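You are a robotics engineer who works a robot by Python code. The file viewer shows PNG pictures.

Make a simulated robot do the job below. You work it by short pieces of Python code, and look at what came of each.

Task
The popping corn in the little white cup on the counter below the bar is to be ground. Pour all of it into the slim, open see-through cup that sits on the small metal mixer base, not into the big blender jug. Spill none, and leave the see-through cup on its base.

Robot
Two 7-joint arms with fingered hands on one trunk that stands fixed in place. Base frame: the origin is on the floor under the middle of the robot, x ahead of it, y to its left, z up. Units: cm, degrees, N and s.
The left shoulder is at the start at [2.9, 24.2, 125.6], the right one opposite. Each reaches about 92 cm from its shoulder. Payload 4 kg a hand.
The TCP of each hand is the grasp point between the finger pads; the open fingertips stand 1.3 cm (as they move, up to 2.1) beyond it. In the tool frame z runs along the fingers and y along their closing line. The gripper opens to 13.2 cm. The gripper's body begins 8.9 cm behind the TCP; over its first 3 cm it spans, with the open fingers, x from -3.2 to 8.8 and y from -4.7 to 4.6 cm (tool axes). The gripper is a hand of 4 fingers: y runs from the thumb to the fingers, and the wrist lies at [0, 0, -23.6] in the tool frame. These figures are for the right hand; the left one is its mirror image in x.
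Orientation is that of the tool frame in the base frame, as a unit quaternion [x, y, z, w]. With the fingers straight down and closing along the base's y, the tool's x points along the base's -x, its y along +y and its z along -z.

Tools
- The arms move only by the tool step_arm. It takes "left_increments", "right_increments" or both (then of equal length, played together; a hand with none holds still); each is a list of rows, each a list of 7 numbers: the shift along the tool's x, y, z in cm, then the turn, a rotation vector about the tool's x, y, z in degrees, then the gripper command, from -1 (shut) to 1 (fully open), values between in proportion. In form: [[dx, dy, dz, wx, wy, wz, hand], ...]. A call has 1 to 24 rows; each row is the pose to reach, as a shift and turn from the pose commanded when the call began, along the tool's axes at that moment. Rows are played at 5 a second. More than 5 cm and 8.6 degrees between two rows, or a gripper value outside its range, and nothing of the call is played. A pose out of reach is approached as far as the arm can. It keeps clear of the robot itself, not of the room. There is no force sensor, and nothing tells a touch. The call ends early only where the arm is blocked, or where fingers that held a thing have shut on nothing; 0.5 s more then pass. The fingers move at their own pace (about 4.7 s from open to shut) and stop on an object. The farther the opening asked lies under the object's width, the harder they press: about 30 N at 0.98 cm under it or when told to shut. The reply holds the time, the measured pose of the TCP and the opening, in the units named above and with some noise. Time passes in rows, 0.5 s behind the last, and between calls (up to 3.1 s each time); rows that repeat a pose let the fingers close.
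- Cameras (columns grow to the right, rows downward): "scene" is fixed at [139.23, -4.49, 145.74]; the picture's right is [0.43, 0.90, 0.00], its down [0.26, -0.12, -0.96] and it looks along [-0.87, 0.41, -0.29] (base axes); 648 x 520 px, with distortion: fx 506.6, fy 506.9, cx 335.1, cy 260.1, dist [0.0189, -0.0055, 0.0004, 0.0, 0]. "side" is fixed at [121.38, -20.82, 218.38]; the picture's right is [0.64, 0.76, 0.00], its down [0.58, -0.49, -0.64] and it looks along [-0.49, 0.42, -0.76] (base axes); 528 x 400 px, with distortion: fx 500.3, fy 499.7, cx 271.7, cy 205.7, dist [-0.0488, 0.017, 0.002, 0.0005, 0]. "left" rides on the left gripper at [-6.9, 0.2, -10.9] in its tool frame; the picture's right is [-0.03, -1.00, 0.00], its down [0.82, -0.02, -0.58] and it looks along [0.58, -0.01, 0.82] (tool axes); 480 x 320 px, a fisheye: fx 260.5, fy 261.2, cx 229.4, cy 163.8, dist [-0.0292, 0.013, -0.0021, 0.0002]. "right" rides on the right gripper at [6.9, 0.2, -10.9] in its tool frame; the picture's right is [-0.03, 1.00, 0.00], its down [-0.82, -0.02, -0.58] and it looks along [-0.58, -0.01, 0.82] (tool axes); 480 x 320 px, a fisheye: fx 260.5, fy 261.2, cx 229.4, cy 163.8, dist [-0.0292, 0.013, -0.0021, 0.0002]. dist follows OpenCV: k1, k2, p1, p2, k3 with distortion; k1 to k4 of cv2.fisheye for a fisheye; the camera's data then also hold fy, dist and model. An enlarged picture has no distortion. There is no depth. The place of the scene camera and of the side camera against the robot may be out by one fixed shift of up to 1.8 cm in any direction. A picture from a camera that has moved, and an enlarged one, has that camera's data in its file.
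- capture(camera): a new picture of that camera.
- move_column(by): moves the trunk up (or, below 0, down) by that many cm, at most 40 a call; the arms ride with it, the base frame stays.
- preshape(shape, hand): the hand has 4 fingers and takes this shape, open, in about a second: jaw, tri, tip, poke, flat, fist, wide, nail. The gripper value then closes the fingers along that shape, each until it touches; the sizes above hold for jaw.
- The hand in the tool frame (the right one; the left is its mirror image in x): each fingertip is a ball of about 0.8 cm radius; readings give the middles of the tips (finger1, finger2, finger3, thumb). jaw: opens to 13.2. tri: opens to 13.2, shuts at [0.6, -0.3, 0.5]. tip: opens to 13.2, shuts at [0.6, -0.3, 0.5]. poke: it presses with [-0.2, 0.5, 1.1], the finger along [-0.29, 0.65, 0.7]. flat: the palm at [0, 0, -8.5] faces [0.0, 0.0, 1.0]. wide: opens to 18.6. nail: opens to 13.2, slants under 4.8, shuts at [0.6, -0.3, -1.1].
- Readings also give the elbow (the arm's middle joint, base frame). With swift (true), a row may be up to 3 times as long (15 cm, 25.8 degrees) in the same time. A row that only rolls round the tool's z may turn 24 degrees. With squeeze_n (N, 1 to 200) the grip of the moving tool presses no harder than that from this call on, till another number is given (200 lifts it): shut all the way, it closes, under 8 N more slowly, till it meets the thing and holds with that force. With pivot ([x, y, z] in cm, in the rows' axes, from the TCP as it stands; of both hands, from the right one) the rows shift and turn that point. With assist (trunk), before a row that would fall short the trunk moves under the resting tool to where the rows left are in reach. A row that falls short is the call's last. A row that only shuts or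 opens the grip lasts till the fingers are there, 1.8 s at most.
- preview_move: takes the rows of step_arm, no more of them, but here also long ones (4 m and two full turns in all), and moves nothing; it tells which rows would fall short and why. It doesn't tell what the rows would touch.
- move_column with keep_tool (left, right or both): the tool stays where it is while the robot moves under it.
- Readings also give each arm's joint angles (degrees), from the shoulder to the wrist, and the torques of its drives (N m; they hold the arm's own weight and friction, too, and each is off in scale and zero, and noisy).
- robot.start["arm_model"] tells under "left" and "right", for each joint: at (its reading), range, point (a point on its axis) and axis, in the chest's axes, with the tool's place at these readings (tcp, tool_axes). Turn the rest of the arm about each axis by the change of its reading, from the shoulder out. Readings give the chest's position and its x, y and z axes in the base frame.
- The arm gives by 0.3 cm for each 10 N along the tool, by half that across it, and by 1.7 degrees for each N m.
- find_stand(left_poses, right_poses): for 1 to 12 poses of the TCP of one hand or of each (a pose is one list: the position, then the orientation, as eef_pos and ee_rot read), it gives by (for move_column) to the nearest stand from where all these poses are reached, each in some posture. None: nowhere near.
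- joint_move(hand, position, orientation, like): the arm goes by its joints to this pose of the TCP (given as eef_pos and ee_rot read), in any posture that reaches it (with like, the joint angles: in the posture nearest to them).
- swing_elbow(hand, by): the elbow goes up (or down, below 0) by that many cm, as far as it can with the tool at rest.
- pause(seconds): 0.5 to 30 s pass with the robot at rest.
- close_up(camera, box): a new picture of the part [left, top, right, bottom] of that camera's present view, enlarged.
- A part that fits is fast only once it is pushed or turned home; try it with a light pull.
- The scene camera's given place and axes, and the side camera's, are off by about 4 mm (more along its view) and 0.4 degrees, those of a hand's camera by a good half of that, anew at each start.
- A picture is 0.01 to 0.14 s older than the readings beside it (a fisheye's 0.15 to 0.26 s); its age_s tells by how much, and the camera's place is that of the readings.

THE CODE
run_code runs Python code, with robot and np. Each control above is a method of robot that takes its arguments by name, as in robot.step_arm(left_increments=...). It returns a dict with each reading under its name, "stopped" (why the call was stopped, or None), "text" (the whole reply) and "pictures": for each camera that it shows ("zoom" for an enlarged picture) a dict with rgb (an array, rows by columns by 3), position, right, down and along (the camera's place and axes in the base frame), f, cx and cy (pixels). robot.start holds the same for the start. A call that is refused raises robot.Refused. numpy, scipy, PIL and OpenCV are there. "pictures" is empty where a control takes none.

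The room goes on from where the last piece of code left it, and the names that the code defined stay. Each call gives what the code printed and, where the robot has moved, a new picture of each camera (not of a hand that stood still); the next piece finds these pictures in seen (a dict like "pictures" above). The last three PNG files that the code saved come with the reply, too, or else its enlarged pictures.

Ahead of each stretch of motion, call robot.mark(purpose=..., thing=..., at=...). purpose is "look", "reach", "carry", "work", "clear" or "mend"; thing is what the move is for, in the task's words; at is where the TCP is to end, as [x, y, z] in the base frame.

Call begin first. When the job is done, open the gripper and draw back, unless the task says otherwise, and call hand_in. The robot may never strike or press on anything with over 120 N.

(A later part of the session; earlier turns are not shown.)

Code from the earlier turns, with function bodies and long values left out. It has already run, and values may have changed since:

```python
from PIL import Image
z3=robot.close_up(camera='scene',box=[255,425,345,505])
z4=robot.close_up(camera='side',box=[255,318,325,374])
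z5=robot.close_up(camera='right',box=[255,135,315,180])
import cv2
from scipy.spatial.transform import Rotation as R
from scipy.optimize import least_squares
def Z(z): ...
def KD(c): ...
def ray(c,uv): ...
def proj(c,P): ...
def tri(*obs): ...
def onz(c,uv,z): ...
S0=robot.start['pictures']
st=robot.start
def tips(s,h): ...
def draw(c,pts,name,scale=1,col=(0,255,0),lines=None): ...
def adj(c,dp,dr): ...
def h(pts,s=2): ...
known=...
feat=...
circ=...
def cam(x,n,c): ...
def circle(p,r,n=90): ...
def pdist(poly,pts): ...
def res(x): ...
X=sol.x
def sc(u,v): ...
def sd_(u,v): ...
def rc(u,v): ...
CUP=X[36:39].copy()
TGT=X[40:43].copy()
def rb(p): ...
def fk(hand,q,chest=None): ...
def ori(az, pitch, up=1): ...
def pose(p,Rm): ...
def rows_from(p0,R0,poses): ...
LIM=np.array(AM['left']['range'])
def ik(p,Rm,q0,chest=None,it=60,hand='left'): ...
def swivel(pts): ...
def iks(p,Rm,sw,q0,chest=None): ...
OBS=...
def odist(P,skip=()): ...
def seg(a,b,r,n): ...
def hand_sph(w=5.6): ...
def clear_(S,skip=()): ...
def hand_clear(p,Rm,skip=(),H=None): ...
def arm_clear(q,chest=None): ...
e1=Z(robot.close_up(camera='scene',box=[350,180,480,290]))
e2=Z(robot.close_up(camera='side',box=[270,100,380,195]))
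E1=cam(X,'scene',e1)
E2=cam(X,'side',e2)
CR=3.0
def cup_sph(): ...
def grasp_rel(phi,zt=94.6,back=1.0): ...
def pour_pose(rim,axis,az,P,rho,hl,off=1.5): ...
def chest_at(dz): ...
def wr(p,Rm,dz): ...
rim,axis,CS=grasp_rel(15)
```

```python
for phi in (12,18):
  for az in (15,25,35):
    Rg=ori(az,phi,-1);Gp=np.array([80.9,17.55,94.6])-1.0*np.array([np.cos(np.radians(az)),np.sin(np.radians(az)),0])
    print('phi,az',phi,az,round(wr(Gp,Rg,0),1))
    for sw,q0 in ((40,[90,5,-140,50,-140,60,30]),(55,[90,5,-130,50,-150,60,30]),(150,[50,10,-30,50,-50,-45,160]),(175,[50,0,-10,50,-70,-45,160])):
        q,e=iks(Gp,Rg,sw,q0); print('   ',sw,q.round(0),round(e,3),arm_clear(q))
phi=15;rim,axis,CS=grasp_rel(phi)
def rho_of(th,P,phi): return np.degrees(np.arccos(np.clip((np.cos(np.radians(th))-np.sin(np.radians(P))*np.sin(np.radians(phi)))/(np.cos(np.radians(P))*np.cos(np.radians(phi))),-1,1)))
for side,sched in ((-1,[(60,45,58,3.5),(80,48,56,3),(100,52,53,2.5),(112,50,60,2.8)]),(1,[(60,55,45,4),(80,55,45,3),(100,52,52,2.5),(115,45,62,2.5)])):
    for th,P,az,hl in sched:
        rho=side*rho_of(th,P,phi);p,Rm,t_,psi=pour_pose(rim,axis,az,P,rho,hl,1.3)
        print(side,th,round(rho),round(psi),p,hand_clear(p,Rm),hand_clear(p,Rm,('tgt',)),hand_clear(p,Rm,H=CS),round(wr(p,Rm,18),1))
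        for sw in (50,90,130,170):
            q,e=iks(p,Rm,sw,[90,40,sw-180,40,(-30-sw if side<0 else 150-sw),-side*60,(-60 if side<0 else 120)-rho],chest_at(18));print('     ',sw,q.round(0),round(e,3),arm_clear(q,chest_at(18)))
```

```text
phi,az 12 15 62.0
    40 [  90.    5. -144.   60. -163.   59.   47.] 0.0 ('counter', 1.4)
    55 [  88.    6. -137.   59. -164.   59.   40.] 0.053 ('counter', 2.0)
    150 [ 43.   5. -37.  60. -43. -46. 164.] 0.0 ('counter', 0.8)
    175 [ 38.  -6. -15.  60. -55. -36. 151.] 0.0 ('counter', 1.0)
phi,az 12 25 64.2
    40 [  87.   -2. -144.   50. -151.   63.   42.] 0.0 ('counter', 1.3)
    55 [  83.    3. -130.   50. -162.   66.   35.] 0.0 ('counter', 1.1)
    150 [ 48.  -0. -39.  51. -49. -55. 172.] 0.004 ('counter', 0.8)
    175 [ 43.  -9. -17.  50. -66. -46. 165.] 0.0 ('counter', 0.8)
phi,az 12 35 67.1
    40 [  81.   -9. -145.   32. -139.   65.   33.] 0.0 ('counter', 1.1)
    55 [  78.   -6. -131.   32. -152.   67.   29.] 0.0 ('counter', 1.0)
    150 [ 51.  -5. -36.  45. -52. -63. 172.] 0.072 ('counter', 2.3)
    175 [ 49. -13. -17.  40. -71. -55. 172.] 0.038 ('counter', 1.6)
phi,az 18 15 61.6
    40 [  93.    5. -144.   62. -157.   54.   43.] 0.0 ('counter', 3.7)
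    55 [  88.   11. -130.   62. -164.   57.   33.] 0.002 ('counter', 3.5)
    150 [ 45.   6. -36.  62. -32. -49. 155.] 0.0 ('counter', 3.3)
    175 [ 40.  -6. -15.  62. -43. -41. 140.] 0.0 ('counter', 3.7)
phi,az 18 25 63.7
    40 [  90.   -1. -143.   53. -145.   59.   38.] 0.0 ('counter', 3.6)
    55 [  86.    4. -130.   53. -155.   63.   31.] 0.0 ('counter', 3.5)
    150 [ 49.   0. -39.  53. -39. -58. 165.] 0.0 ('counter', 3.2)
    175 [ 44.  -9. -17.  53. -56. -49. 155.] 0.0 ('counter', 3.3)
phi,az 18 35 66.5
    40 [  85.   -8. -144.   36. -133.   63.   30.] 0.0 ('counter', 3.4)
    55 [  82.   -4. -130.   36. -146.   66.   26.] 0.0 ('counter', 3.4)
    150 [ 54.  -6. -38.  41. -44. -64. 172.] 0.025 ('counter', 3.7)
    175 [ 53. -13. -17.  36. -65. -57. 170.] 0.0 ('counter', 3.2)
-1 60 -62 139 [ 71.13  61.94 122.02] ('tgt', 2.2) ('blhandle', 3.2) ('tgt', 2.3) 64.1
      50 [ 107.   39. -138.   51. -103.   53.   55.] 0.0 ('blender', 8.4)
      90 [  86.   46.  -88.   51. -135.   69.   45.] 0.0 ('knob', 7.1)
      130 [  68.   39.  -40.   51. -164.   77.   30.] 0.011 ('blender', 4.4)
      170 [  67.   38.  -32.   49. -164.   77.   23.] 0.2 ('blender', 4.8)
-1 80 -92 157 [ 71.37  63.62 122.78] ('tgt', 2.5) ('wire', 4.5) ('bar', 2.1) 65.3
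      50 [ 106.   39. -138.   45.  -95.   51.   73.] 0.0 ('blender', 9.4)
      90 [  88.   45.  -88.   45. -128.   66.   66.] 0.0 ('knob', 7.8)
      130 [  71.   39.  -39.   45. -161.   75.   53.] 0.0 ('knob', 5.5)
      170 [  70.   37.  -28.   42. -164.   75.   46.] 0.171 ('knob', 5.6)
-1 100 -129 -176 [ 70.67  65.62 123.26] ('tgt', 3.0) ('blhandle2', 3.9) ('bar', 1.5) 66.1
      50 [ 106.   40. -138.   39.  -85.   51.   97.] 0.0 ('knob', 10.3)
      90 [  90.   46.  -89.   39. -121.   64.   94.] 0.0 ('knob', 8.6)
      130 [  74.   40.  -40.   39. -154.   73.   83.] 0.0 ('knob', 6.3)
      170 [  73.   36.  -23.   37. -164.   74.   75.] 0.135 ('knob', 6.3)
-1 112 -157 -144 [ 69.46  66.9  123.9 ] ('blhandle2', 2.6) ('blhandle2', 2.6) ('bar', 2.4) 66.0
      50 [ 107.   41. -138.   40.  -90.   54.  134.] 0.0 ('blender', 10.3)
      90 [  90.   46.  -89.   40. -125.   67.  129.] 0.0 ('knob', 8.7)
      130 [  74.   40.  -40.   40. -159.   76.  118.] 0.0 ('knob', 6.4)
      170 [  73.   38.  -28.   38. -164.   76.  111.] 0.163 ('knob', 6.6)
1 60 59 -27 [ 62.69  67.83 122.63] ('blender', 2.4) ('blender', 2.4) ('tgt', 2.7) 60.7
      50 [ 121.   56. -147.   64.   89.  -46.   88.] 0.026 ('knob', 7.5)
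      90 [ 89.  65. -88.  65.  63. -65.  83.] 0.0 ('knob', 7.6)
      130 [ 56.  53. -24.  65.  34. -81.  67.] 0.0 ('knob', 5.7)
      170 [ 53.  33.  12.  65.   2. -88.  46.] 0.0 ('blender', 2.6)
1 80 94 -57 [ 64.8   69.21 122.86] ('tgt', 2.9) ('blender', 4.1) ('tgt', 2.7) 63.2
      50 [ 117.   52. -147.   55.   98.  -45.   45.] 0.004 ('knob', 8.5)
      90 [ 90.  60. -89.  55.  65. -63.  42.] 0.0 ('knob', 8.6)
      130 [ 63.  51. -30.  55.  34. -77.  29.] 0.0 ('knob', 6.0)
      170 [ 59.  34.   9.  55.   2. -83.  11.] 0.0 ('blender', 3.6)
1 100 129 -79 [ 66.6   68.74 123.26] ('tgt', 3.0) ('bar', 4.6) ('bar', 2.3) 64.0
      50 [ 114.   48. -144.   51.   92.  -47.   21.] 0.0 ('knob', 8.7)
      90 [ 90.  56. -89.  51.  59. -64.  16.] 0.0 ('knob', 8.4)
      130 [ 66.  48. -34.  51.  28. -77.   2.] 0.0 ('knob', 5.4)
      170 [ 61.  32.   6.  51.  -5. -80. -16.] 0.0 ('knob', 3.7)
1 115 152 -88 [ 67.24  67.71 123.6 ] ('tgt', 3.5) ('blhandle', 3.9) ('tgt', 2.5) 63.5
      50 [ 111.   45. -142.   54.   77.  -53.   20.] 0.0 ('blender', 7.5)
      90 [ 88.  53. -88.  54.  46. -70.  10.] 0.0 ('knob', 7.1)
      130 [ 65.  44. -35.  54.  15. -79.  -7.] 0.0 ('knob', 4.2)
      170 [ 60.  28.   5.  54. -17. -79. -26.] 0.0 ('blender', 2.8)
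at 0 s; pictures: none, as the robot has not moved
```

```python
from scipy.optimize import minimize
HO=hand_sph(13.2)
def body_sph(hand,q,chest=None,H=None):
    t,Rt,pts,ax=fk(hand,q,chest); H=(HO if H is None else H).copy()
    if hand=='right': H[:,0]*=-1
    A=np.array(seg(pts[1],pts[3],6,7)[2:]+seg(pts[3],pts[5],5.2,7)+seg(pts[5]-ax[5]*2.5,pts[5]+ax[5]*2.5,5,2))
    return np.r_[A,np.c_[H[:,:3]@Rt.T+t,H[:,3]]],t,Rt
RS=np.r_[body_sph('right',st['right_joint angles'])[0],np.array(seg((3,-4,145),(3,4,145),12,3)+seg((1,-7,120),(1,7,120),13,3)+seg((1,-6,107),(1,6,107),13,3))]
def selfclear(S): return float((np.linalg.norm(S[:,None,:3]-RS[None,:,:3],axis=2)-S[:,None,3]-RS[None,:,3]).min())
def jpath(qa,qb,n=11):
    T=[];c=[];s=[];Rs=[]
    for u in np.linspace(0,1,n):
        S,t,Rt=body_sph('left',np.array(qa)*(1-u)+np.array(qb)*u);T.append(t);Rs.append(Rt)
        c.append(min((v-S[:,3]).min() for v in odist(S[:,:3]).values()));s.append(selfclear(S))
    T=np.array(T);e=T[-1]-T[0];u=np.clip((T-T[0])@e/(e@e),0,1)
    dev=np.linalg.norm(T-T[0]-u[:,None]*e,axis=1).max()
    rot=sum(np.degrees(np.linalg.norm(cv2.Rodrigues(a.T@b)[0])) for a,b in zip(Rs,Rs[1:]))
    return dict(dev=dev,sink=min(T[0,2],T[-1,2])-T[:,2].min(),clear=min(c),self=min(s),L=np.linalg.norm(np.diff(T,axis=0),axis=1).sum(),rot=rot,T=T)
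q0=np.array(st['left_joint angles'])
def pre(az,phi,d=10,up=2):
    Rg=ori(az,phi,-1);Gp=np.array([80.9,17.55,94.7])-1.0*np.array([np.cos(np.radians(az)),np.sin(np.radians(az)),0])
    return Gp-d*Rg[:,2]+[0,0,up],ori(az,phi+8,-1)
qB,e=iks(*pre(25,18),48,[90,5,-130,70,-150,60,30]);print(qB,e)
qA,e=iks(*pre(12,18),160,[50,10,-30,50,-50,-45,160]);print(qA,e)
import time
best={}
for name,qe in (('B',qB),('A',qA)):
    r=jpath(q0,qe);print(name,{k:round(v,1) for k,v in r.items() if k!='T'})
    def cost(q):
        c=0
        for r in (jpath(q0,q,7),jpath(q,qe,7)):
            c+=r['L']+.1*r['rot']+3*max(0,r['dev']-14)**2+3*max(0,r['sink']-2)**2+3*max(0,6-r['clear'])**2+3*max(0,6-r['self'])**2
        return c
    qi=(q0+qe)/2;qi[3]=125
    t0=time.time();s=minimize(cost,qi,bounds=[(a+6,b-6) for a,b in LIM],method='L-BFGS-B',options=dict(maxiter=25,eps=.3,maxfun=300));best[name]=s.x
    print(s.x,s.fun,time.time()-t0)
    for r in (jpath(q0,s.x),jpath(s.x,qe)): print({k:round(v,1) for k,v in r.items() if k!='T'},r['T'][::2])
    print(fk('left',s.x)[1])
f1=Z(robot.close_up(camera='scene',box=[490,230,640,400]))
f2=Z(robot.close_up(camera='side',box=[360,140,490,280]))
```

```text
[ 103.      6.12 -134.52   81.93 -138.72   72.56   36.41] 5.265602633287765e-06
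[ 34.2    5.62 -28.37  93.27 -20.87 -69.54 131.5 ] 3.958258045757181e-12
B {'dev': np.float64(33.0), 'sink': np.float64(10.2), 'clear': np.float64(-7.6), 'self': 4.5, 'L': np.float64(108.3), 'rot': np.float64(157.5)}
[ 86.05  88.2  -24.67 130.07 -70.63 107.22 -32.63] 104.1371888402922 5.419487714767456
{'dev': np.float64(9.5), 'sink': np.float64(0.4), 'clear': np.float64(10.5), 'self': 10.0, 'L': np.float64(25.7), 'rot': np.float64(42.6)} [[ 26.95  38.62 144.37]
 [ 24.46  43.88 141.07]
 [ 24.07  46.42 136.92]
 [ 25.76  46.21 133.36]
 [ 28.73  43.54 131.51]
 [ 31.78  38.95 131.74]]
{'dev': np.float64(3.5), 'sink': np.float64(0.5), 'clear': np.float64(5.0), 'self': 4.5, 'L': np.float64(59.6), 'rot': np.float64(80.8)} [[ 31.78  38.95 131.74]
 [ 44.09  33.54 126.08]
 [ 53.61  26.03 117.12]
 [ 59.93  19.62 107.36]
 [ 65.19  16.02 100.51]
 [ 71.37  13.11  99.79]]
[[-0.82 -0.14  0.55]
 [-0.21  0.97 -0.07]
 [-0.53 -0.18 -0.83]]
A {'dev': np.float64(28.1), 'sink': np.float64(0.0), 'clear': np.float64(-7.9), 'self': 1.5, 'L': np.float64(92.8), 'rot': np.float64(353.8)}
[ 12.7   75.42   0.53 127.85 -26.09  19.26  32.12] 660.5708992125316 4.57126784324646
{'dev': np.float64(5.2), 'sink': np.float64(0.5), 'clear': np.float64(4.6), 'self': 10.0, 'L': np.float64(31.3), 'rot': np.float64(158.3)} [[ 26.95  38.62 144.37]
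 [ 33.27  36.78 137.79]
 [ 38.35  32.96 133.27]
 [ 42.18  28.52 131.05]
 [ 44.88  24.68 130.68]
 [ 46.66  22.17 131.2 ]]
{'dev': np.float64(18.4), 'sink': np.float64(0.0), 'clear': np.float64(-7.5), 'self': 1.5, 'L': np.float64(58.8), 'rot': np.float64(185.0)} [[ 46.66  22.17 131.2 ]
 [ 55.68  29.46 130.82]
 [ 63.22  34.31 125.02]
 [ 68.79  33.68 115.85]
 [ 71.54  26.83 106.51]
 [ 70.62  15.36  99.79]]
[[-0.01 -0.84  0.54]
 [ 0.2  -0.53 -0.82]
 [ 0.98  0.11  0.17]]
at 0 s; pictures: 042_zoom.png, 043_zoom.png
```

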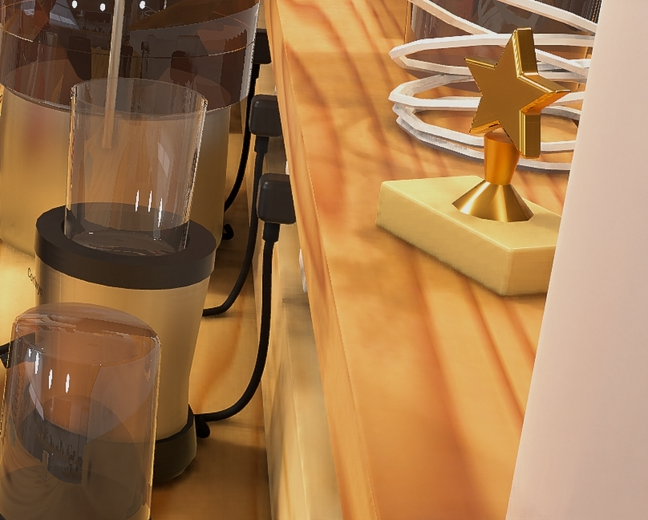

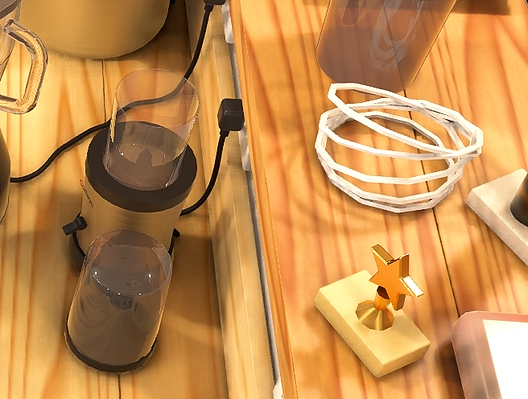

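```python
F1=cam(X,'scene',f1);F2=cam(X,'side',f2)
print('trophy foot',tri((F1,(505,296)),(F2,(377,378))),'top',tri((F1,(511,252)),(F2,(383,362))))
for z in (118,118.5,119): print(z,[onz(F1,uv,z)[:2].sum().round(1) for uv in [(290,100),(327,280),(372,510)]],[onz(F2,uv,z)[:2].sum().round(1) for uv in [(240,5),(268,200),(297,395)]])
print('wire',tri((F1,(392,55)),(F2,(331,90))))
pB,RB=pre(27,15,9,2.5)
qB,e=iks(pB,RB,50,[90,5,-130,70,-150,60,30]);print(pB,qB,e)
qe=qB
bd=[(a+8,b-8) for a,b in LIM];bd[1]=(60,76)
def cost(q):
    c=0
    for r,m in ((jpath(q0,q,9),9),(jpath(q,qe,9),4)):
        c+=r['L']+.1*r['rot']+3*max(0,r['dev']-12)**2+3*max(0,r['sink']-.3)**2+3*max(0,m-r['clear'])**2+3*max(0,m-r['self'])**2
    return c
qi=best['B'].copy();qi[1]=75
s=minimize(cost,qi,bounds=bd,method='L-BFGS-B',options=dict(maxiter=40,eps=.2,maxfun=600));qV=s.x;print(qV)
for r in (jpath(q0,qV,21),jpath(qV,qe,21)): print({k:round(v,1) for k,v in r.items() if k!='T'},r['T'][::4])
for u in np.linspace(0,1,11):
    S,t,Rt=body_sph('left',qV*(1-u)+qB*u);print(clear_(S),round(selfclear(S[3:]),1),end=' | ')
```

```text
trophy foot (array([101.8 ,  53.7 , 118.61]), [0.02, 0.02]) top (array([101.56,  53.96, 120.44]), [0.03, 0.03])
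118 [np.float64(145.9), np.float64(146.1), np.float64(146.2)] [np.float64(146.2), np.float64(146.1), np.float64(146.2)]
118.5 [np.float64(145.7), np.float64(145.9), np.float64(146.0)] [np.float64(146.0), np.float64(145.9), np.float64(146.0)]
119 [np.float64(145.5), np.float64(145.7), np.float64(145.8)] [np.float64(145.7), np.float64(145.7), np.float64(145.8)]
wire (array([ 79.75,  74.36, 121.38]), [0.64, 0.64])
[72.26 13.15 99.53] [  99.82    5.   -133.04   77.85 -141.41   75.54   36.19] 1.154673526393358e-13
[ 95.29  76.   -39.93 131.34 -66.76 107.    -9.3 ]
{'dev': np.float64(12.1), 'sink': np.float64(0.4), 'clear': np.float64(12.4), 'self': 10.0, 'L': np.float64(34.1), 'rot': np.float64(44.4)} [[ 26.95  38.62 144.37]
 [ 24.36  44.47 139.71]
 [ 24.69  46.08 134.05]
 [ 27.41  43.67 129.71]
 [ 30.81  38.21 127.85]
 [ 33.14  31.17 128.17]]
{'dev': np.float64(3.8), 'sink': np.float64(0.6), 'clear': np.float64(4.6), 'self': 4.2, 'L': np.float64(54.2), 'rot': np.float64(81.2)} [[ 33.14  31.17 128.17]
 [ 43.99  25.95 123.16]
 [ 52.8   20.83 114.67]
 [ 59.56  17.57 105.68]
 [ 65.74  15.97  99.84]
 [ 72.26  13.15  99.53]]
('bowls', 14.0) 18.1 | ('blender', 13.4) 15.4 | ('blender', 12.6) 13.7 | ('blender', 9.7) 9.4 | ('blender', 7.5) 5.8 | ('blender', 6.4) 6.4 | ('blender', 6.8) 9.7 | ('counter', 7.8) 14.3 | ('counter', 5.5) 16.3 | ('counter', 4.6) 16.5 | ('counter', 5.3) 14.8 |
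at 0 s; pictures: none, as the robot has not moved
```

```python
def show(r):
    global last
    last=r
    print({k:r[k] for k in r if k.startswith('left') or k in('stopped','time','chest position','chest axes','trunk travel left (down, up)')})
    print(r['text'].split('time:')[0])
tV,RV,_,_=fk('left',qV)
robot.mark(purpose='reach',thing='little white cup',at=[80.0,17.1,94.7])
ps=pose(tV,RV)
r=robot.joint_move(hand='left',position=ps[:3],orientation=ps[3:],like=[float(v) for v in qV]);show(r)
qn=np.array(r['left_joint angles']);chk=jpath(qn,qB,21);print({k:round(v,1) for k,v in chk.items() if k!='T'})
if r['stopped'] is None and chk['clear']>3.5 and chk['self']>3 and chk['dev']<10:
    ps=pose(pB,RB)
    r=robot.joint_move(hand='left',position=ps[:3],orientation=ps[3:],like=[float(v) for v in qB]);show(r)
```

```text
{'stopped': None, 'time': 4.8, 'left_eef_pos': [33.22, 31.09, 128.18], 'left_ee_rot': [-0.162, 0.962, -0.124, 0.182], 'left_width': 13.21, 'left_shape': 'jaw', 'left_fingertips': [[-1.81, 7.36, 0.46], [1.79, 7.35, 0.54], [1.73, -7.4, 0.45], [-1.77, -7.44, 0.47]], 'left_joint angles': [96.6, 76.6, -41.4, 131.2, -66.4, 106.5, -9.8], 'left_joint torques': [6.68, -0.32, 6.25, -2.89, -0.3, -0.28, -0.06], 'left_elbow': [12.92, 58.33, 128.85], 'trunk travel left (down, up)': [-48.2, 27.4], 'chest position': [1.0, 0.0, 125.55], 'chest axes': [[0.9994, 0.0, -0.0344], [0.0, 1.0, 0.0], [0.0344, 0.0, 0.9994]]}

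{'dev': np.float64(3.6), 'sink': np.float64(0.5), 'clear': np.float64(4.7), 'self': 4.2, 'L': np.float64(54.2), 'rot': np.float64(81.1)}
{'stopped': None, 'time': 8.6, 'left_eef_pos': [72.34, 13.16, 99.49], 'left_ee_rot': [-0.192, 0.811, 0.129, 0.537], 'left_width': 13.21, 'left_shape': 'jaw', 'left_fingertips': [[-1.81, 7.36, 0.46], [1.79, 7.35, 0.54], [1.73, -7.4, 0.45], [-1.77, -7.44, 0.47]], 'left_joint angles': [99.3, 5.9, -131.7, 78.3, -142.5, 76.3, 35.2], 'left_joint torques': [19.91, 1.41, 7.03, -2.95, -0.63, 0.43, 0.01], 'left_elbow': [38.46, 25.27, 128.14], 'trunk travel left (down, up)': [-48.2, 27.4], 'chest position': [0.93, 0.04, 125.49], 'chest axes': [[0.9994, 0.0, -0.0349], [0.0, 1.0, 0.0001], [0.0349, -0.0001, 0.9994]]}
at 9 s; pictures: scene, left, side
```

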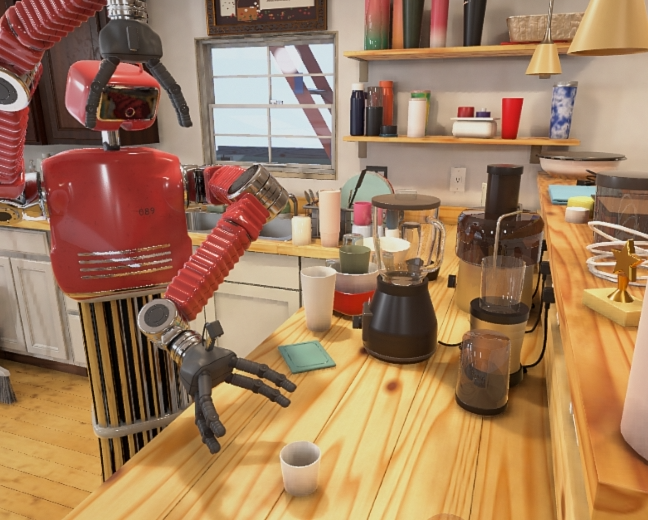

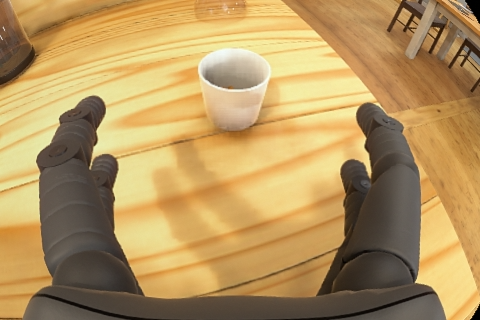

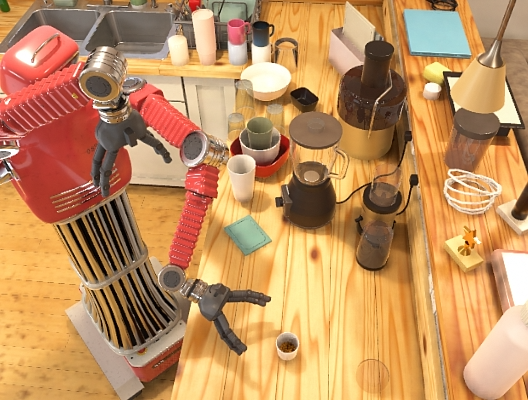

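```python
r1=last;TL1=tips(r1,'left')
g1=Z(robot.close_up(camera='left',box=[180,35,290,145]))
g2=Z(robot.close_up(camera='scene',box=[185,360,335,500]))
g3=Z(robot.close_up(camera='side',box=[205,280,315,365]))
L=[circle(CUP,2.99),circle([CUP[0],CUP[1],91.76],2.54)]
draw(g1,None,'a.png',2,lines=L)
draw(cam(X,'scene',g2),TL1,'b.png',2,lines=L)
draw(cam(X,'side',g3),TL1,'c.png',2,lines=L)
print(TL1,proj(cam(X,'scene',g2),TL1)*2,proj(cam(X,'side',g3),TL1)*2)
```

```text
[[ 70.04  20.24 101.  ]
 [ 68.85  19.64  97.65]
 [ 75.44   6.44  97.7 ]
 [ 76.69   7.02 100.91]] [[878.88 218.52]
 [838.81 331.29]
 [315.91 658.19]
 [349.8  544.12]] [[606.77 189.05]
 [565.55 231.47]
 [340.82 677.75]
 [380.94 647.36]]
at 9 s; pictures: a.png, b.png, c.png
```

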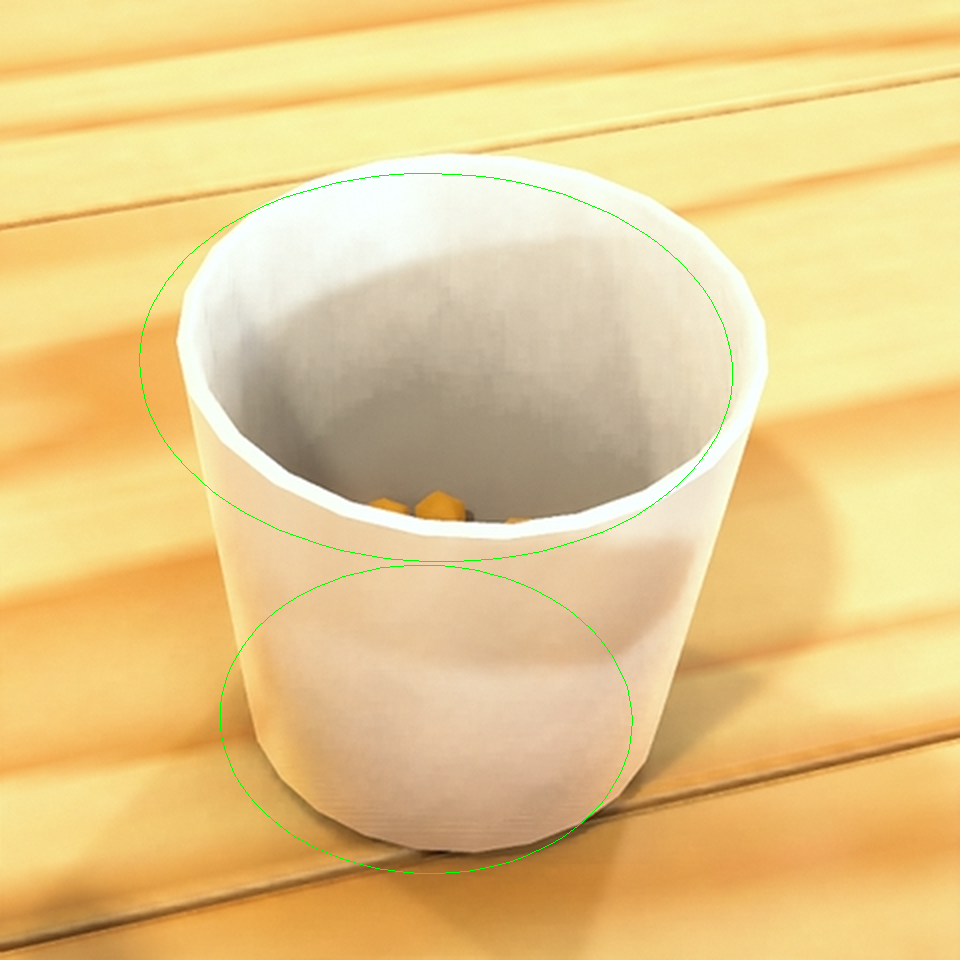

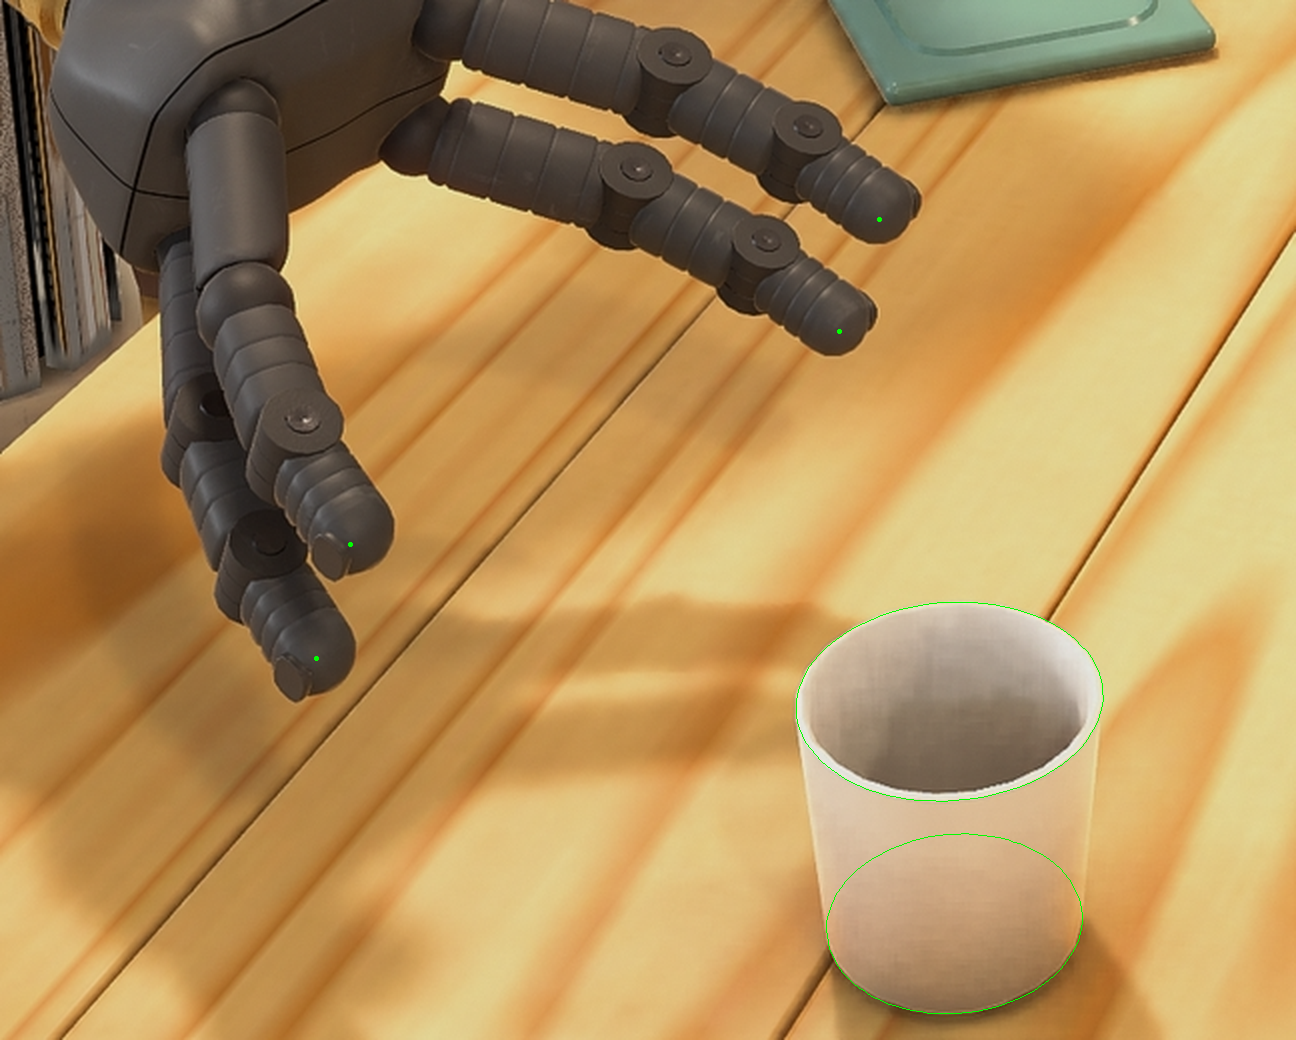

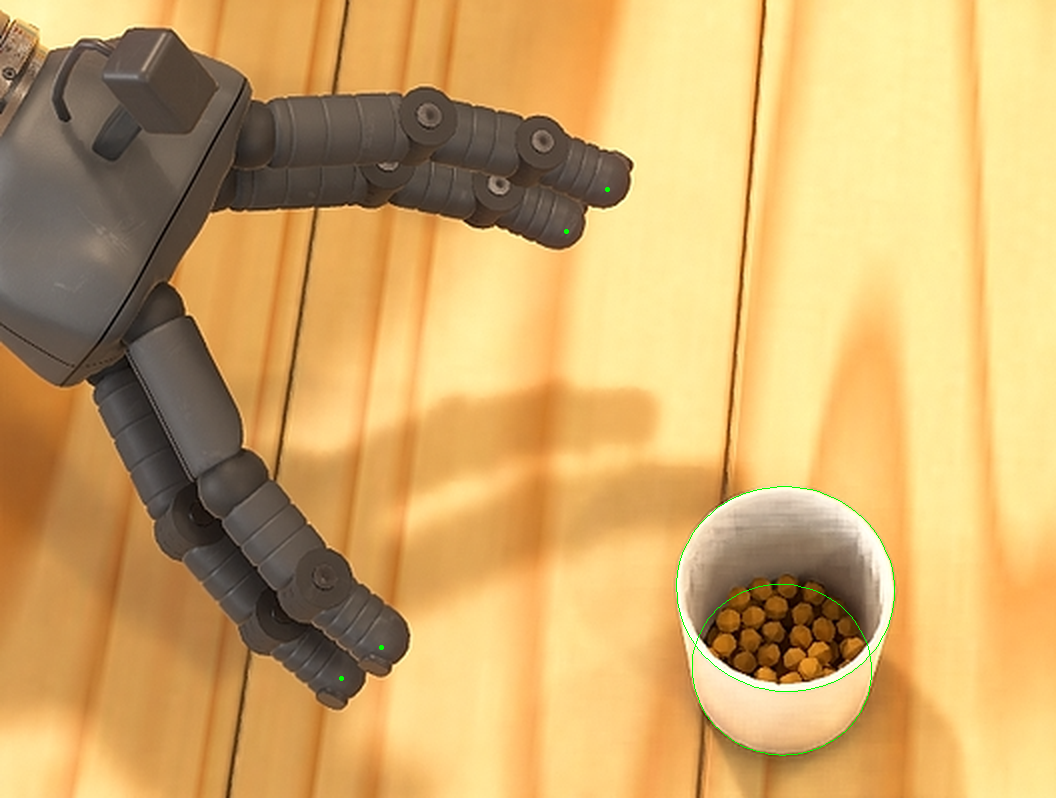

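```python
known+=[('scene',g2,TL1,h([(878,208),(835,320),(313,652),(351,531)])),('side',g3,TL1,h([(602,179),(557,222),(338,672),(380,636)]))]
circ['cup'].append(('left',g1,h([(177,342),(186,290),(215,243),(262,203),(350,164),(450,153),(560,165),(660,201),(735,260),(766,340),(752,410),(690,480),(600,522),(500,539),(400,530),(290,494),(205,420)])))
circ['bot']=[('scene',Z(z3),[(222,412),(245,440),(285,459),(325,464),(370,458),(410,438),(438,405)]),('side',Z(z4),[(195,281),(220,297),(245,302),(275,295),(297,277)]),('right',Z(z5),[(165,180),(190,157),(222,149),(255,155),(275,175)]),
 ('left',g1,h([(258,742),(281,782),(320,815),(365,837),(420,849),(480,851),(540,838),(590,816),(628,785),(650,750)]))]
CI={'scene':0,'side':1,'right':2,'left':3};NK=27
def cam(x,n,c):
    i=CI[n]; dp=x[3+6*i:6+6*i]; dr=x[6+6*i:9+6*i]
    if n in('right','left'):
        B=np.stack([c['right'],c['down'],c['along']],1); return adj(c,B@dp,B@dr)
    return adj(c,dp+x[:3],dr)
def res(x):
    r=[x[:3]/0.9]
    for i,(sp,sr) in enumerate(((.35,.3),(.35,.3),(.2,.25),(.15,.2))): r+= [x[3+6*i:6+6*i]/sp,x[6+6*i:9+6*i]/sr]
    for n,c,P,uv in known: r.append((proj(cam(x,n,c),P)-uv).ravel()/2.5)
    k=NK
    for f in feat:
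        for n,c,uv in f: r.append((proj(cam(x,n,c),x[k:k+3])[0]-uv)/2)
        k+=3
    for name,obs in circ.items():
        for n,c,uv in obs: r.append(pdist(proj(cam(x,n,c),circle(x[k:k+3],x[k+3])),uv)/2.)
        k+=4
    return np.concatenate(r)
x0=np.r_[X[:21],np.zeros(6),X[21:],80.9,17.5,91.7,2.54]
sol=least_squares(res,x0); X=sol.x
sd=np.sqrt(np.diag(np.linalg.inv(sol.jac.T@sol.jac)))
print(sol.cost,len(sol.fun)); print(X[:3],X[3:27].reshape(-1,6)); print(X[27:42].reshape(-1,3)); print(X[42:].reshape(-1,4),sd[42:].reshape(-1,4))
CUP=X[42:45].copy();TGT=X[46:49].copy()
# counter height by the plank seam, seen from the side camera and the hand camera
G1=cam(X,'left',g1);G2=cam(X,'scene',g2);G3=cam(X,'side',g3)
for z in (90.8,91.1,91.4,91.7):
    print(z,[onz(c,h(uv),z)[:2].sum().round(2) for c,uv in ((G1,(10,945)),(G1,(950,738)),(G2,(765,1036)),(G2,(1290,237)),(G3,(700,790)),(G3,(765,10)))])
```

```text
40.96583247804918 254
[ 0.8  -0.28 -0.64] [[ 0.3  -0.01 -0.05  0.2   0.19  0.21]
 [-0.18 -0.04 -0.05 -0.08  0.25  0.36]
 [-0.15  0.13 -0.15 -0.42 -0.09  0.12]
 [-0.15  0.02  0.04 -0.11 -0.07 -0.05]]
[[38.45 29.96 92.5 ]
 [38.05 38.68 92.17]
 [50.78 37.65 92.13]
 [49.97 27.85 92.1 ]
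 [62.44 44.74 91.24]]
[[ 81.22  17.51  96.98   2.99]
 [ 67.83  66.   116.5    4.14]
 [ 67.84  65.94 107.11   5.69]
 [ 81.21  17.52  91.74   2.55]] [[0.07 0.05 0.08 0.01]
 [0.09 0.09 0.09 0.02]
 [0.09 0.09 0.09 0.02]
 [0.07 0.05 0.1  0.03]]
90.8 [np.float64(96.54), np.float64(96.28), np.float64(94.96), np.float64(95.33), np.float64(95.83), np.float64(95.75)]
91.1 [np.float64(96.21), np.float64(95.96), np.float64(95.18), np.float64(95.56), np.float64(95.84), np.float64(95.76)]
91.4 [np.float64(95.89), np.float64(95.63), np.float64(95.41), np.float64(95.78), np.float64(95.85), np.float64(95.77)]
91.7 [np.float64(95.56), np.float64(95.31), np.float64(95.63), np.float64(96.0), np.float64(95.86), np.float64(95.78)]
at 9 s; pictures: none, as the robot has not moved
```

```python
from scipy.spatial.transform import Slerp
def sm(u): return u*u*(3-2*u)
cmd_p,cmd_R=np.array(pB),RB.copy()
AZ=27;fw=np.array([np.cos(np.radians(AZ)),np.sin(np.radians(AZ)),0])
Gp=np.r_[CUP[:2],94.68]-0.6*fw;GR=ori(AZ,15,-1)
P_=[]
for u in np.linspace(0,1,10)[1:]:
    s_=sm(u);p=cmd_p+(Gp-cmd_p)*s_;P_.append((p,ori(AZ,23-8*s_,-1),1-0.8*u))
P_+=[(Gp,GR,-1),(Gp,GR,-1)]
rows=rows_from(cmd_p,cmd_R,P_)
pv=robot.preview_move(left_increments=rows);print(pv['text'])
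if 'short' not in pv['text'] or 'no row' in pv['text']:
    robot.mark(purpose='reach',thing='little white cup',at=[float(v) for v in Gp])
    r=robot.step_arm(left_increments=rows,squeeze_n=12);show(r);cmd_p,cmd_R=Gp.copy(),GR.copy()
```

```text
every row is in reach
left fingertips at the last pose, as now bent (base frame): [[78.2, 24.3, 96.3], [77.3, 23.8, 92.8], [84.1, 10.7, 92.8], [84.9, 11.1, 96.3]]
{'stopped': None, 'time': 13.0, 'left_eef_pos': [80.69, 17.11, 94.62], 'left_ee_rot': [-0.186, 0.772, 0.141, 0.591], 'left_width': 4.97, 'left_shape': 'jaw', 'left_fingertips': [[-1.87, 3.24, 0.52], [1.79, 3.09, 0.49], [1.82, -3.05, 0.48], [-1.7, -3.38, 0.51]], 'left_joint angles': [85.4, -0.1, -135.9, 47.1, -151.0, 62.5, 34.1], 'left_joint torques': [20.7, -0.17, 4.48, -3.88, -0.5, 0.41, 0.07], 'left_elbow': [37.99, 21.84, 119.07], "left joints allow a turn about the tool's z of": [210.0, -140.0], 'trunk travel left (down, up)': [-48.2, 27.4], 'chest position': [0.94, 0.05, 125.49], 'chest axes': [[0.9994, 0.0, -0.035], [0.0, 1.0, 0.0], [0.035, 0.0, 0.9994]]}
at 13 s; pictures: scene, left, side
```

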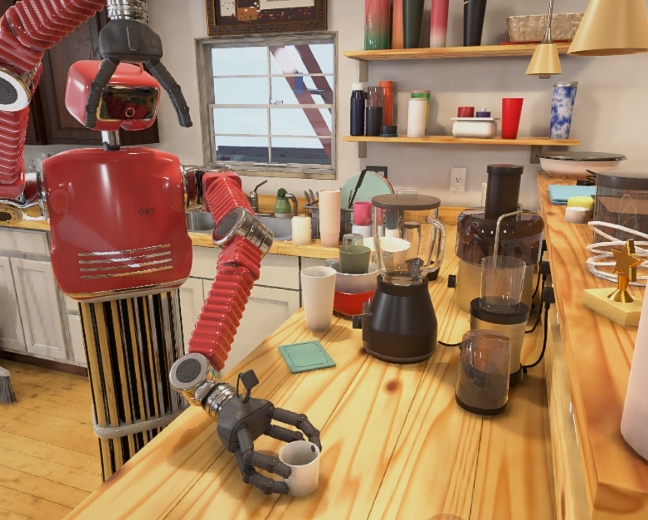

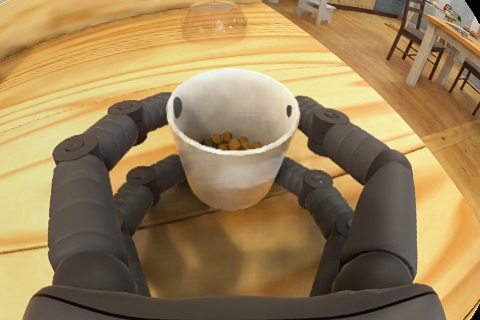

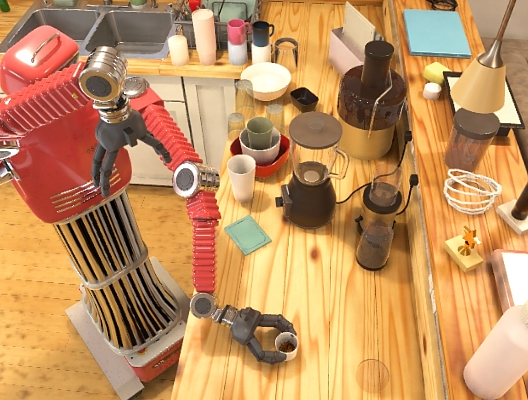

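```python
r2=last
h1=Z(robot.close_up(camera='left',box=[150,55,320,225]))
h2=Z(robot.close_up(camera='scene',box=[200,365,335,505]))
h3=Z(robot.close_up(camera='side',box=[215,295,310,370]))
L=[circle(CUP,2.99),circle([CUP[0],CUP[1],91.74],2.55)]
T2=tips(r2,'left')
draw(cam(X,'left',h1),T2,'a.png',2,lines=L)
draw(cam(X,'scene',h2),T2,'b.png',2,lines=L)
draw(cam(X,'side',h3),T2,'c.png',2,lines=L)
```

```text
at 19 s; pictures: a.png, b.png, c.png
```

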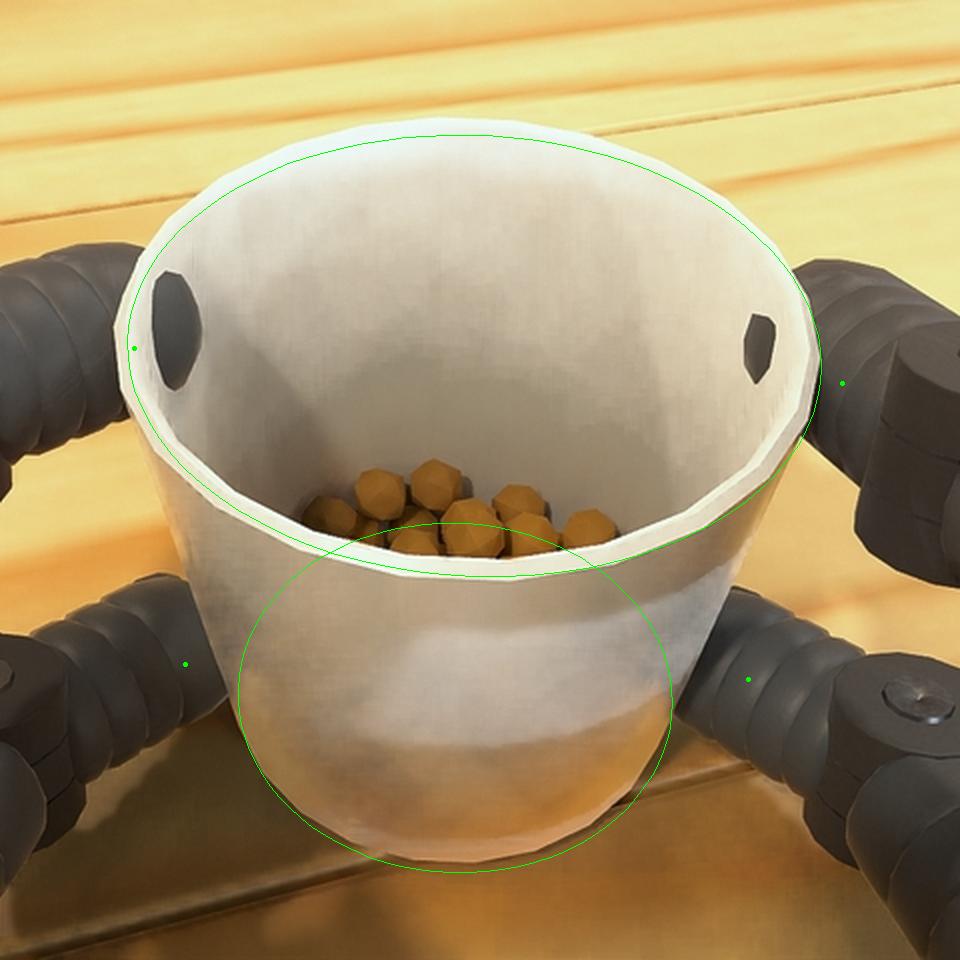

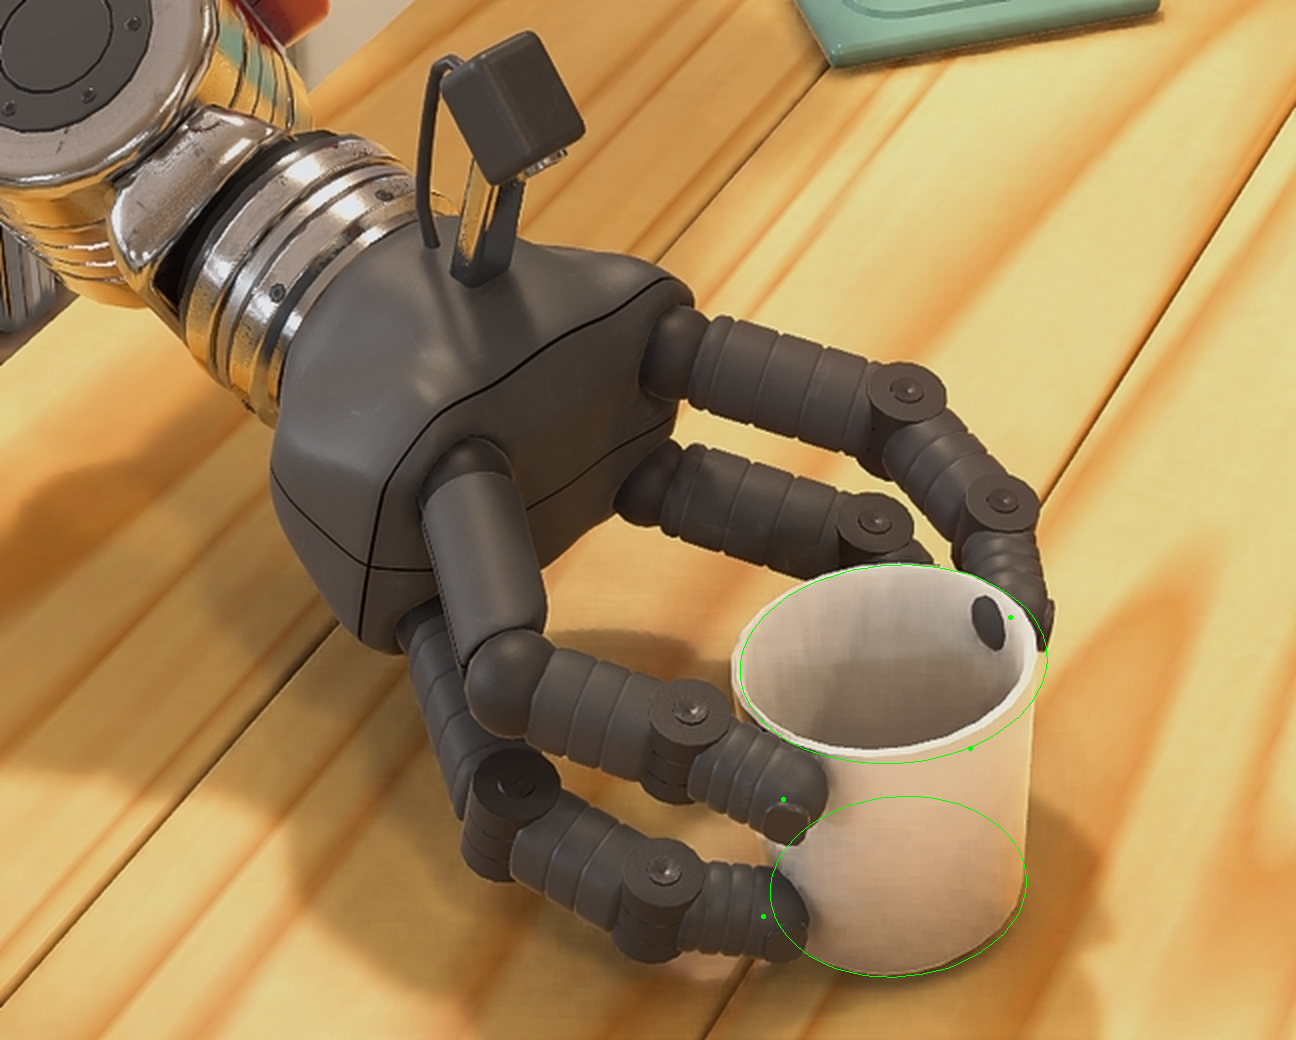

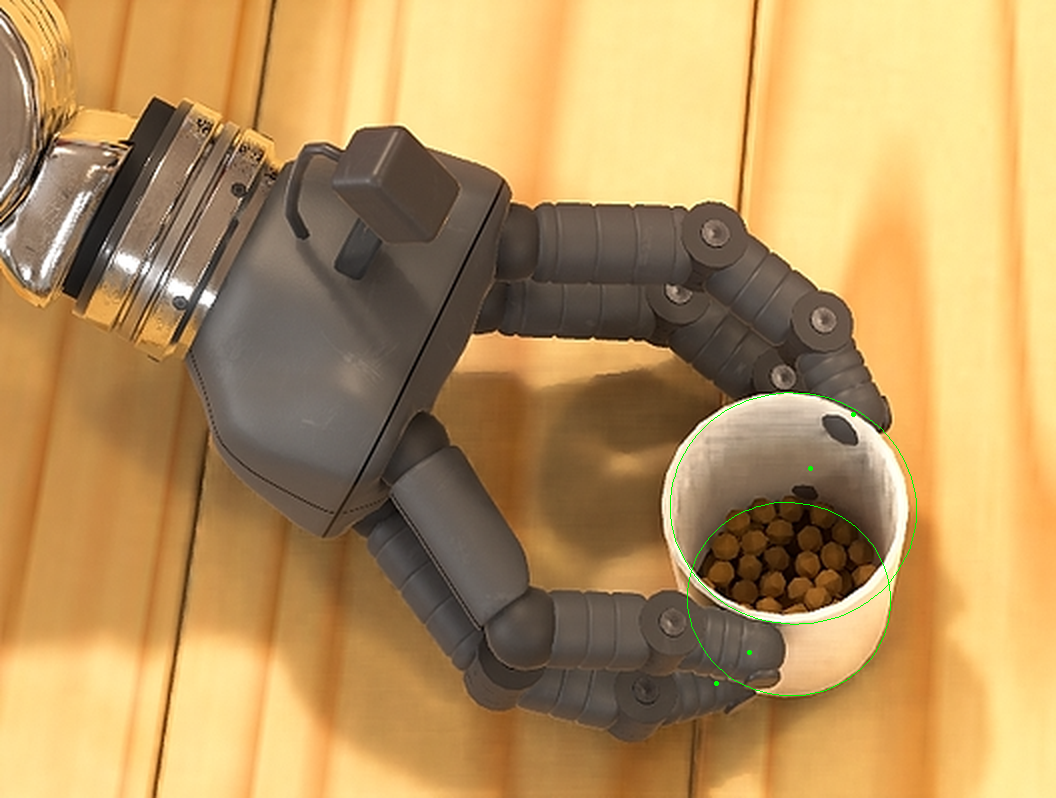

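```python
def tool(s): return np.array(s['left_eef_pos']),R.from_quat(s['left_ee_rot']).as_matrix()
tp,tR=tool(r2)
H2=cam(X,'scene',h2);H3=cam(X,'side',h3)
for n,a,b in (('f1 pip',(906,389),(714,232)),('f1 dip',(1002,500),(823,319)),('th dip',(690,710),(672,621)),('f3 dip',(663,870),(646,690)),('f2 pip',(875,520),(678,294)),('th pip',(515,680),(524,630)),('cam top',(528,33),(402,127)),('cam low',(497,183),(385,240))):
    p,e=tri((H2,h(a)),(H3,h(b)));print(n,tR.T@(p-tp),e)
def cam_tool(c,s):
    p,Rm=tool(s);c=dict(c);c['position']=Rm.T@(c['position']-p)
    for k in('right','down','along'): c[k]=Rm.T@c[k]
    return c
LCs=[cam_tool(cam(X,'left',s['pictures']['left']),s) for s in (st,r2)]
for c in LCs: print(c['position'],c['right'],c['down'],c['along'])
LC={k:np.mean([c[k] for c in LCs],0) for k in('position','right','down','along')}
def intool(c): c=dict(c);c.update(LC);return c
def cup_circles(v,n=90):
    Rc=R.from_rotvec(np.radians([0,v[3],v[4]])).as_matrix()@ori(0,15,-1).T
    return [circle([0,0,0],2.99,n)@Rc.T+v[:3],circle([0,0,-5.24],2.55,n)@Rc.T+v[:3]],Rc[:,2]
def fitcup(c,rimp,botp,v0):
    c=intool(c)
    def f(v):
        (A,B),ax=cup_circles(v);return np.r_[pdist(proj(c,A),rimp),pdist(proj(c,B),botp)]
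    s=least_squares(f,v0);return s.x,np.abs(s.fun).max()
v0=np.r_[GR.T@(CUP-Gp),0,0];print(v0)
V,e=fitcup(h1,h([(114,328),(145,247),(205,189),(300,143),(380,122),(460,117),(540,123),(620,143),(710,190),(790,265),(820,355),(805,430),(740,508),(640,562),(520,581),(400,576),(290,549),(200,496),(135,425)]),h([(232,715),(262,772),(330,828),(410,858),(475,863),(550,845),(620,805),(668,738)]),v0)
print(V,e,cup_circles(V)[1])
cp=robot.capture(camera='left')
A=r2['pictures']['left']['rgb'];B=cp['pictures']['left']['rgb']
Image.fromarray(np.hstack([A[50:230,140:330],B[50:230,140:330]])).resize((1520,720),Image.LANCZOS).save('a.png')
```

```text
f1 pip [-2.84  5.39 -4.56] [0.0, 0.0]
f1 dip [-2.76  4.71 -1.21] [0.01, 0.01]
th dip [-2.74 -4.02 -1.58] [0.0, 0.0]
f3 dip [ 0.89 -4.41 -1.12] [0.0, 0.0]
f2 pip [ 0.73  5.17 -4.44] [0.04, 0.04]
th pip [-2.08 -5.64 -4.62] [0.04, 0.04]
cam top [ -9.13   0.94 -12.71] [0.05, 0.05]
cam low [ -6.47  -0.45 -11.78] [0.08, 0.08]
Traceback (most recent call last):
  File "code23", line 11, in <module>
    LCs=[cam_tool(cam(X,'left',s['pictures']['left']),s) for s in (st,r2)]
                               ~~~~~~~~~~~~~^^^^^^^^
KeyError: 'left'
at 19 s; pictures: none, as the robot has not moved
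```

```python
print(r2['pictures'].keys(),seen.keys())
LCs=[cam_tool(cam(X,'left',c),s) for c,s in ((S0['left'],st),(g1,r1),(h1,r2))]
for c in LCs: print(c['position'],c['right'],c['down'],c['along'])
LC={k:np.mean([c[k] for c in LCs],0) for k in('position','right','down','along')}
def intool(c): c=dict(c);c.update(LC);return c
def cup_circles(v,n=90):
    Rc=R.from_rotvec(np.radians([0,v[3],v[4]])).as_matrix()@ori(0,15,-1).T
    return [circle([0,0,0],2.99,n)@Rc.T+v[:3],circle([0,0,-5.24],2.55,n)@Rc.T+v[:3]],Rc[:,2]
def fitcup(c,rimp,botp,v0):
    c=intool(c)
    def f(v):
        (A,B),ax=cup_circles(v);return np.r_[pdist(proj(c,A),rimp),pdist(proj(c,B),botp)]
    s=least_squares(f,v0);return s.x,np.abs(s.fun).max()
v0=np.r_[GR.T@(CUP-Gp),0,0];print(v0)
V,e=fitcup(h1,h([(114,328),(145,247),(205,189),(300,143),(380,122),(460,117),(540,123),(620,143),(710,190),(790,265),(820,355),(805,430),(740,508),(640,562),(520,581),(400,576),(290,549),(200,496),(135,425)]),h([(232,715),(262,772),(330,828),(410,858),(475,863),(550,845),(620,805),(668,738)]),v0)
print(V,e,cup_circles(V)[1])
cp=robot.capture(camera='left')
ims=[draw(intool(c),None,None,4,lines=cup_circles(V)[0]).crop((560,200,1320,920)) for c in (seen['left'],cp['pictures']['left'])]
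Image.fromarray(np.hstack([np.array(i) for i in ims])).save('a.png')
```

```text
dict_keys([]) dict_keys(['scene', 'right', 'left', 'side'])
[ -6.95   0.45 -10.89] [-0.02 -1.    0.  ] [ 0.82 -0.02 -0.58] [ 0.58 -0.01  0.82]
[ -6.86   0.36 -10.97] [-0.03 -1.    0.  ] [ 0.81 -0.02 -0.58] [ 0.58 -0.01  0.81]
[ -6.96   0.47 -10.91] [-0.03 -1.    0.  ] [ 0.81 -0.02 -0.58] [ 0.58 -0.01  0.81]
[-2.37 -0.   -0.01  0.    0.  ]
[-2.54  0.15 -0.17 -2.23 -0.07] 2.854212769186331 [-0.96  0.   -0.3 ]
at 23 s; pictures: a.png
```

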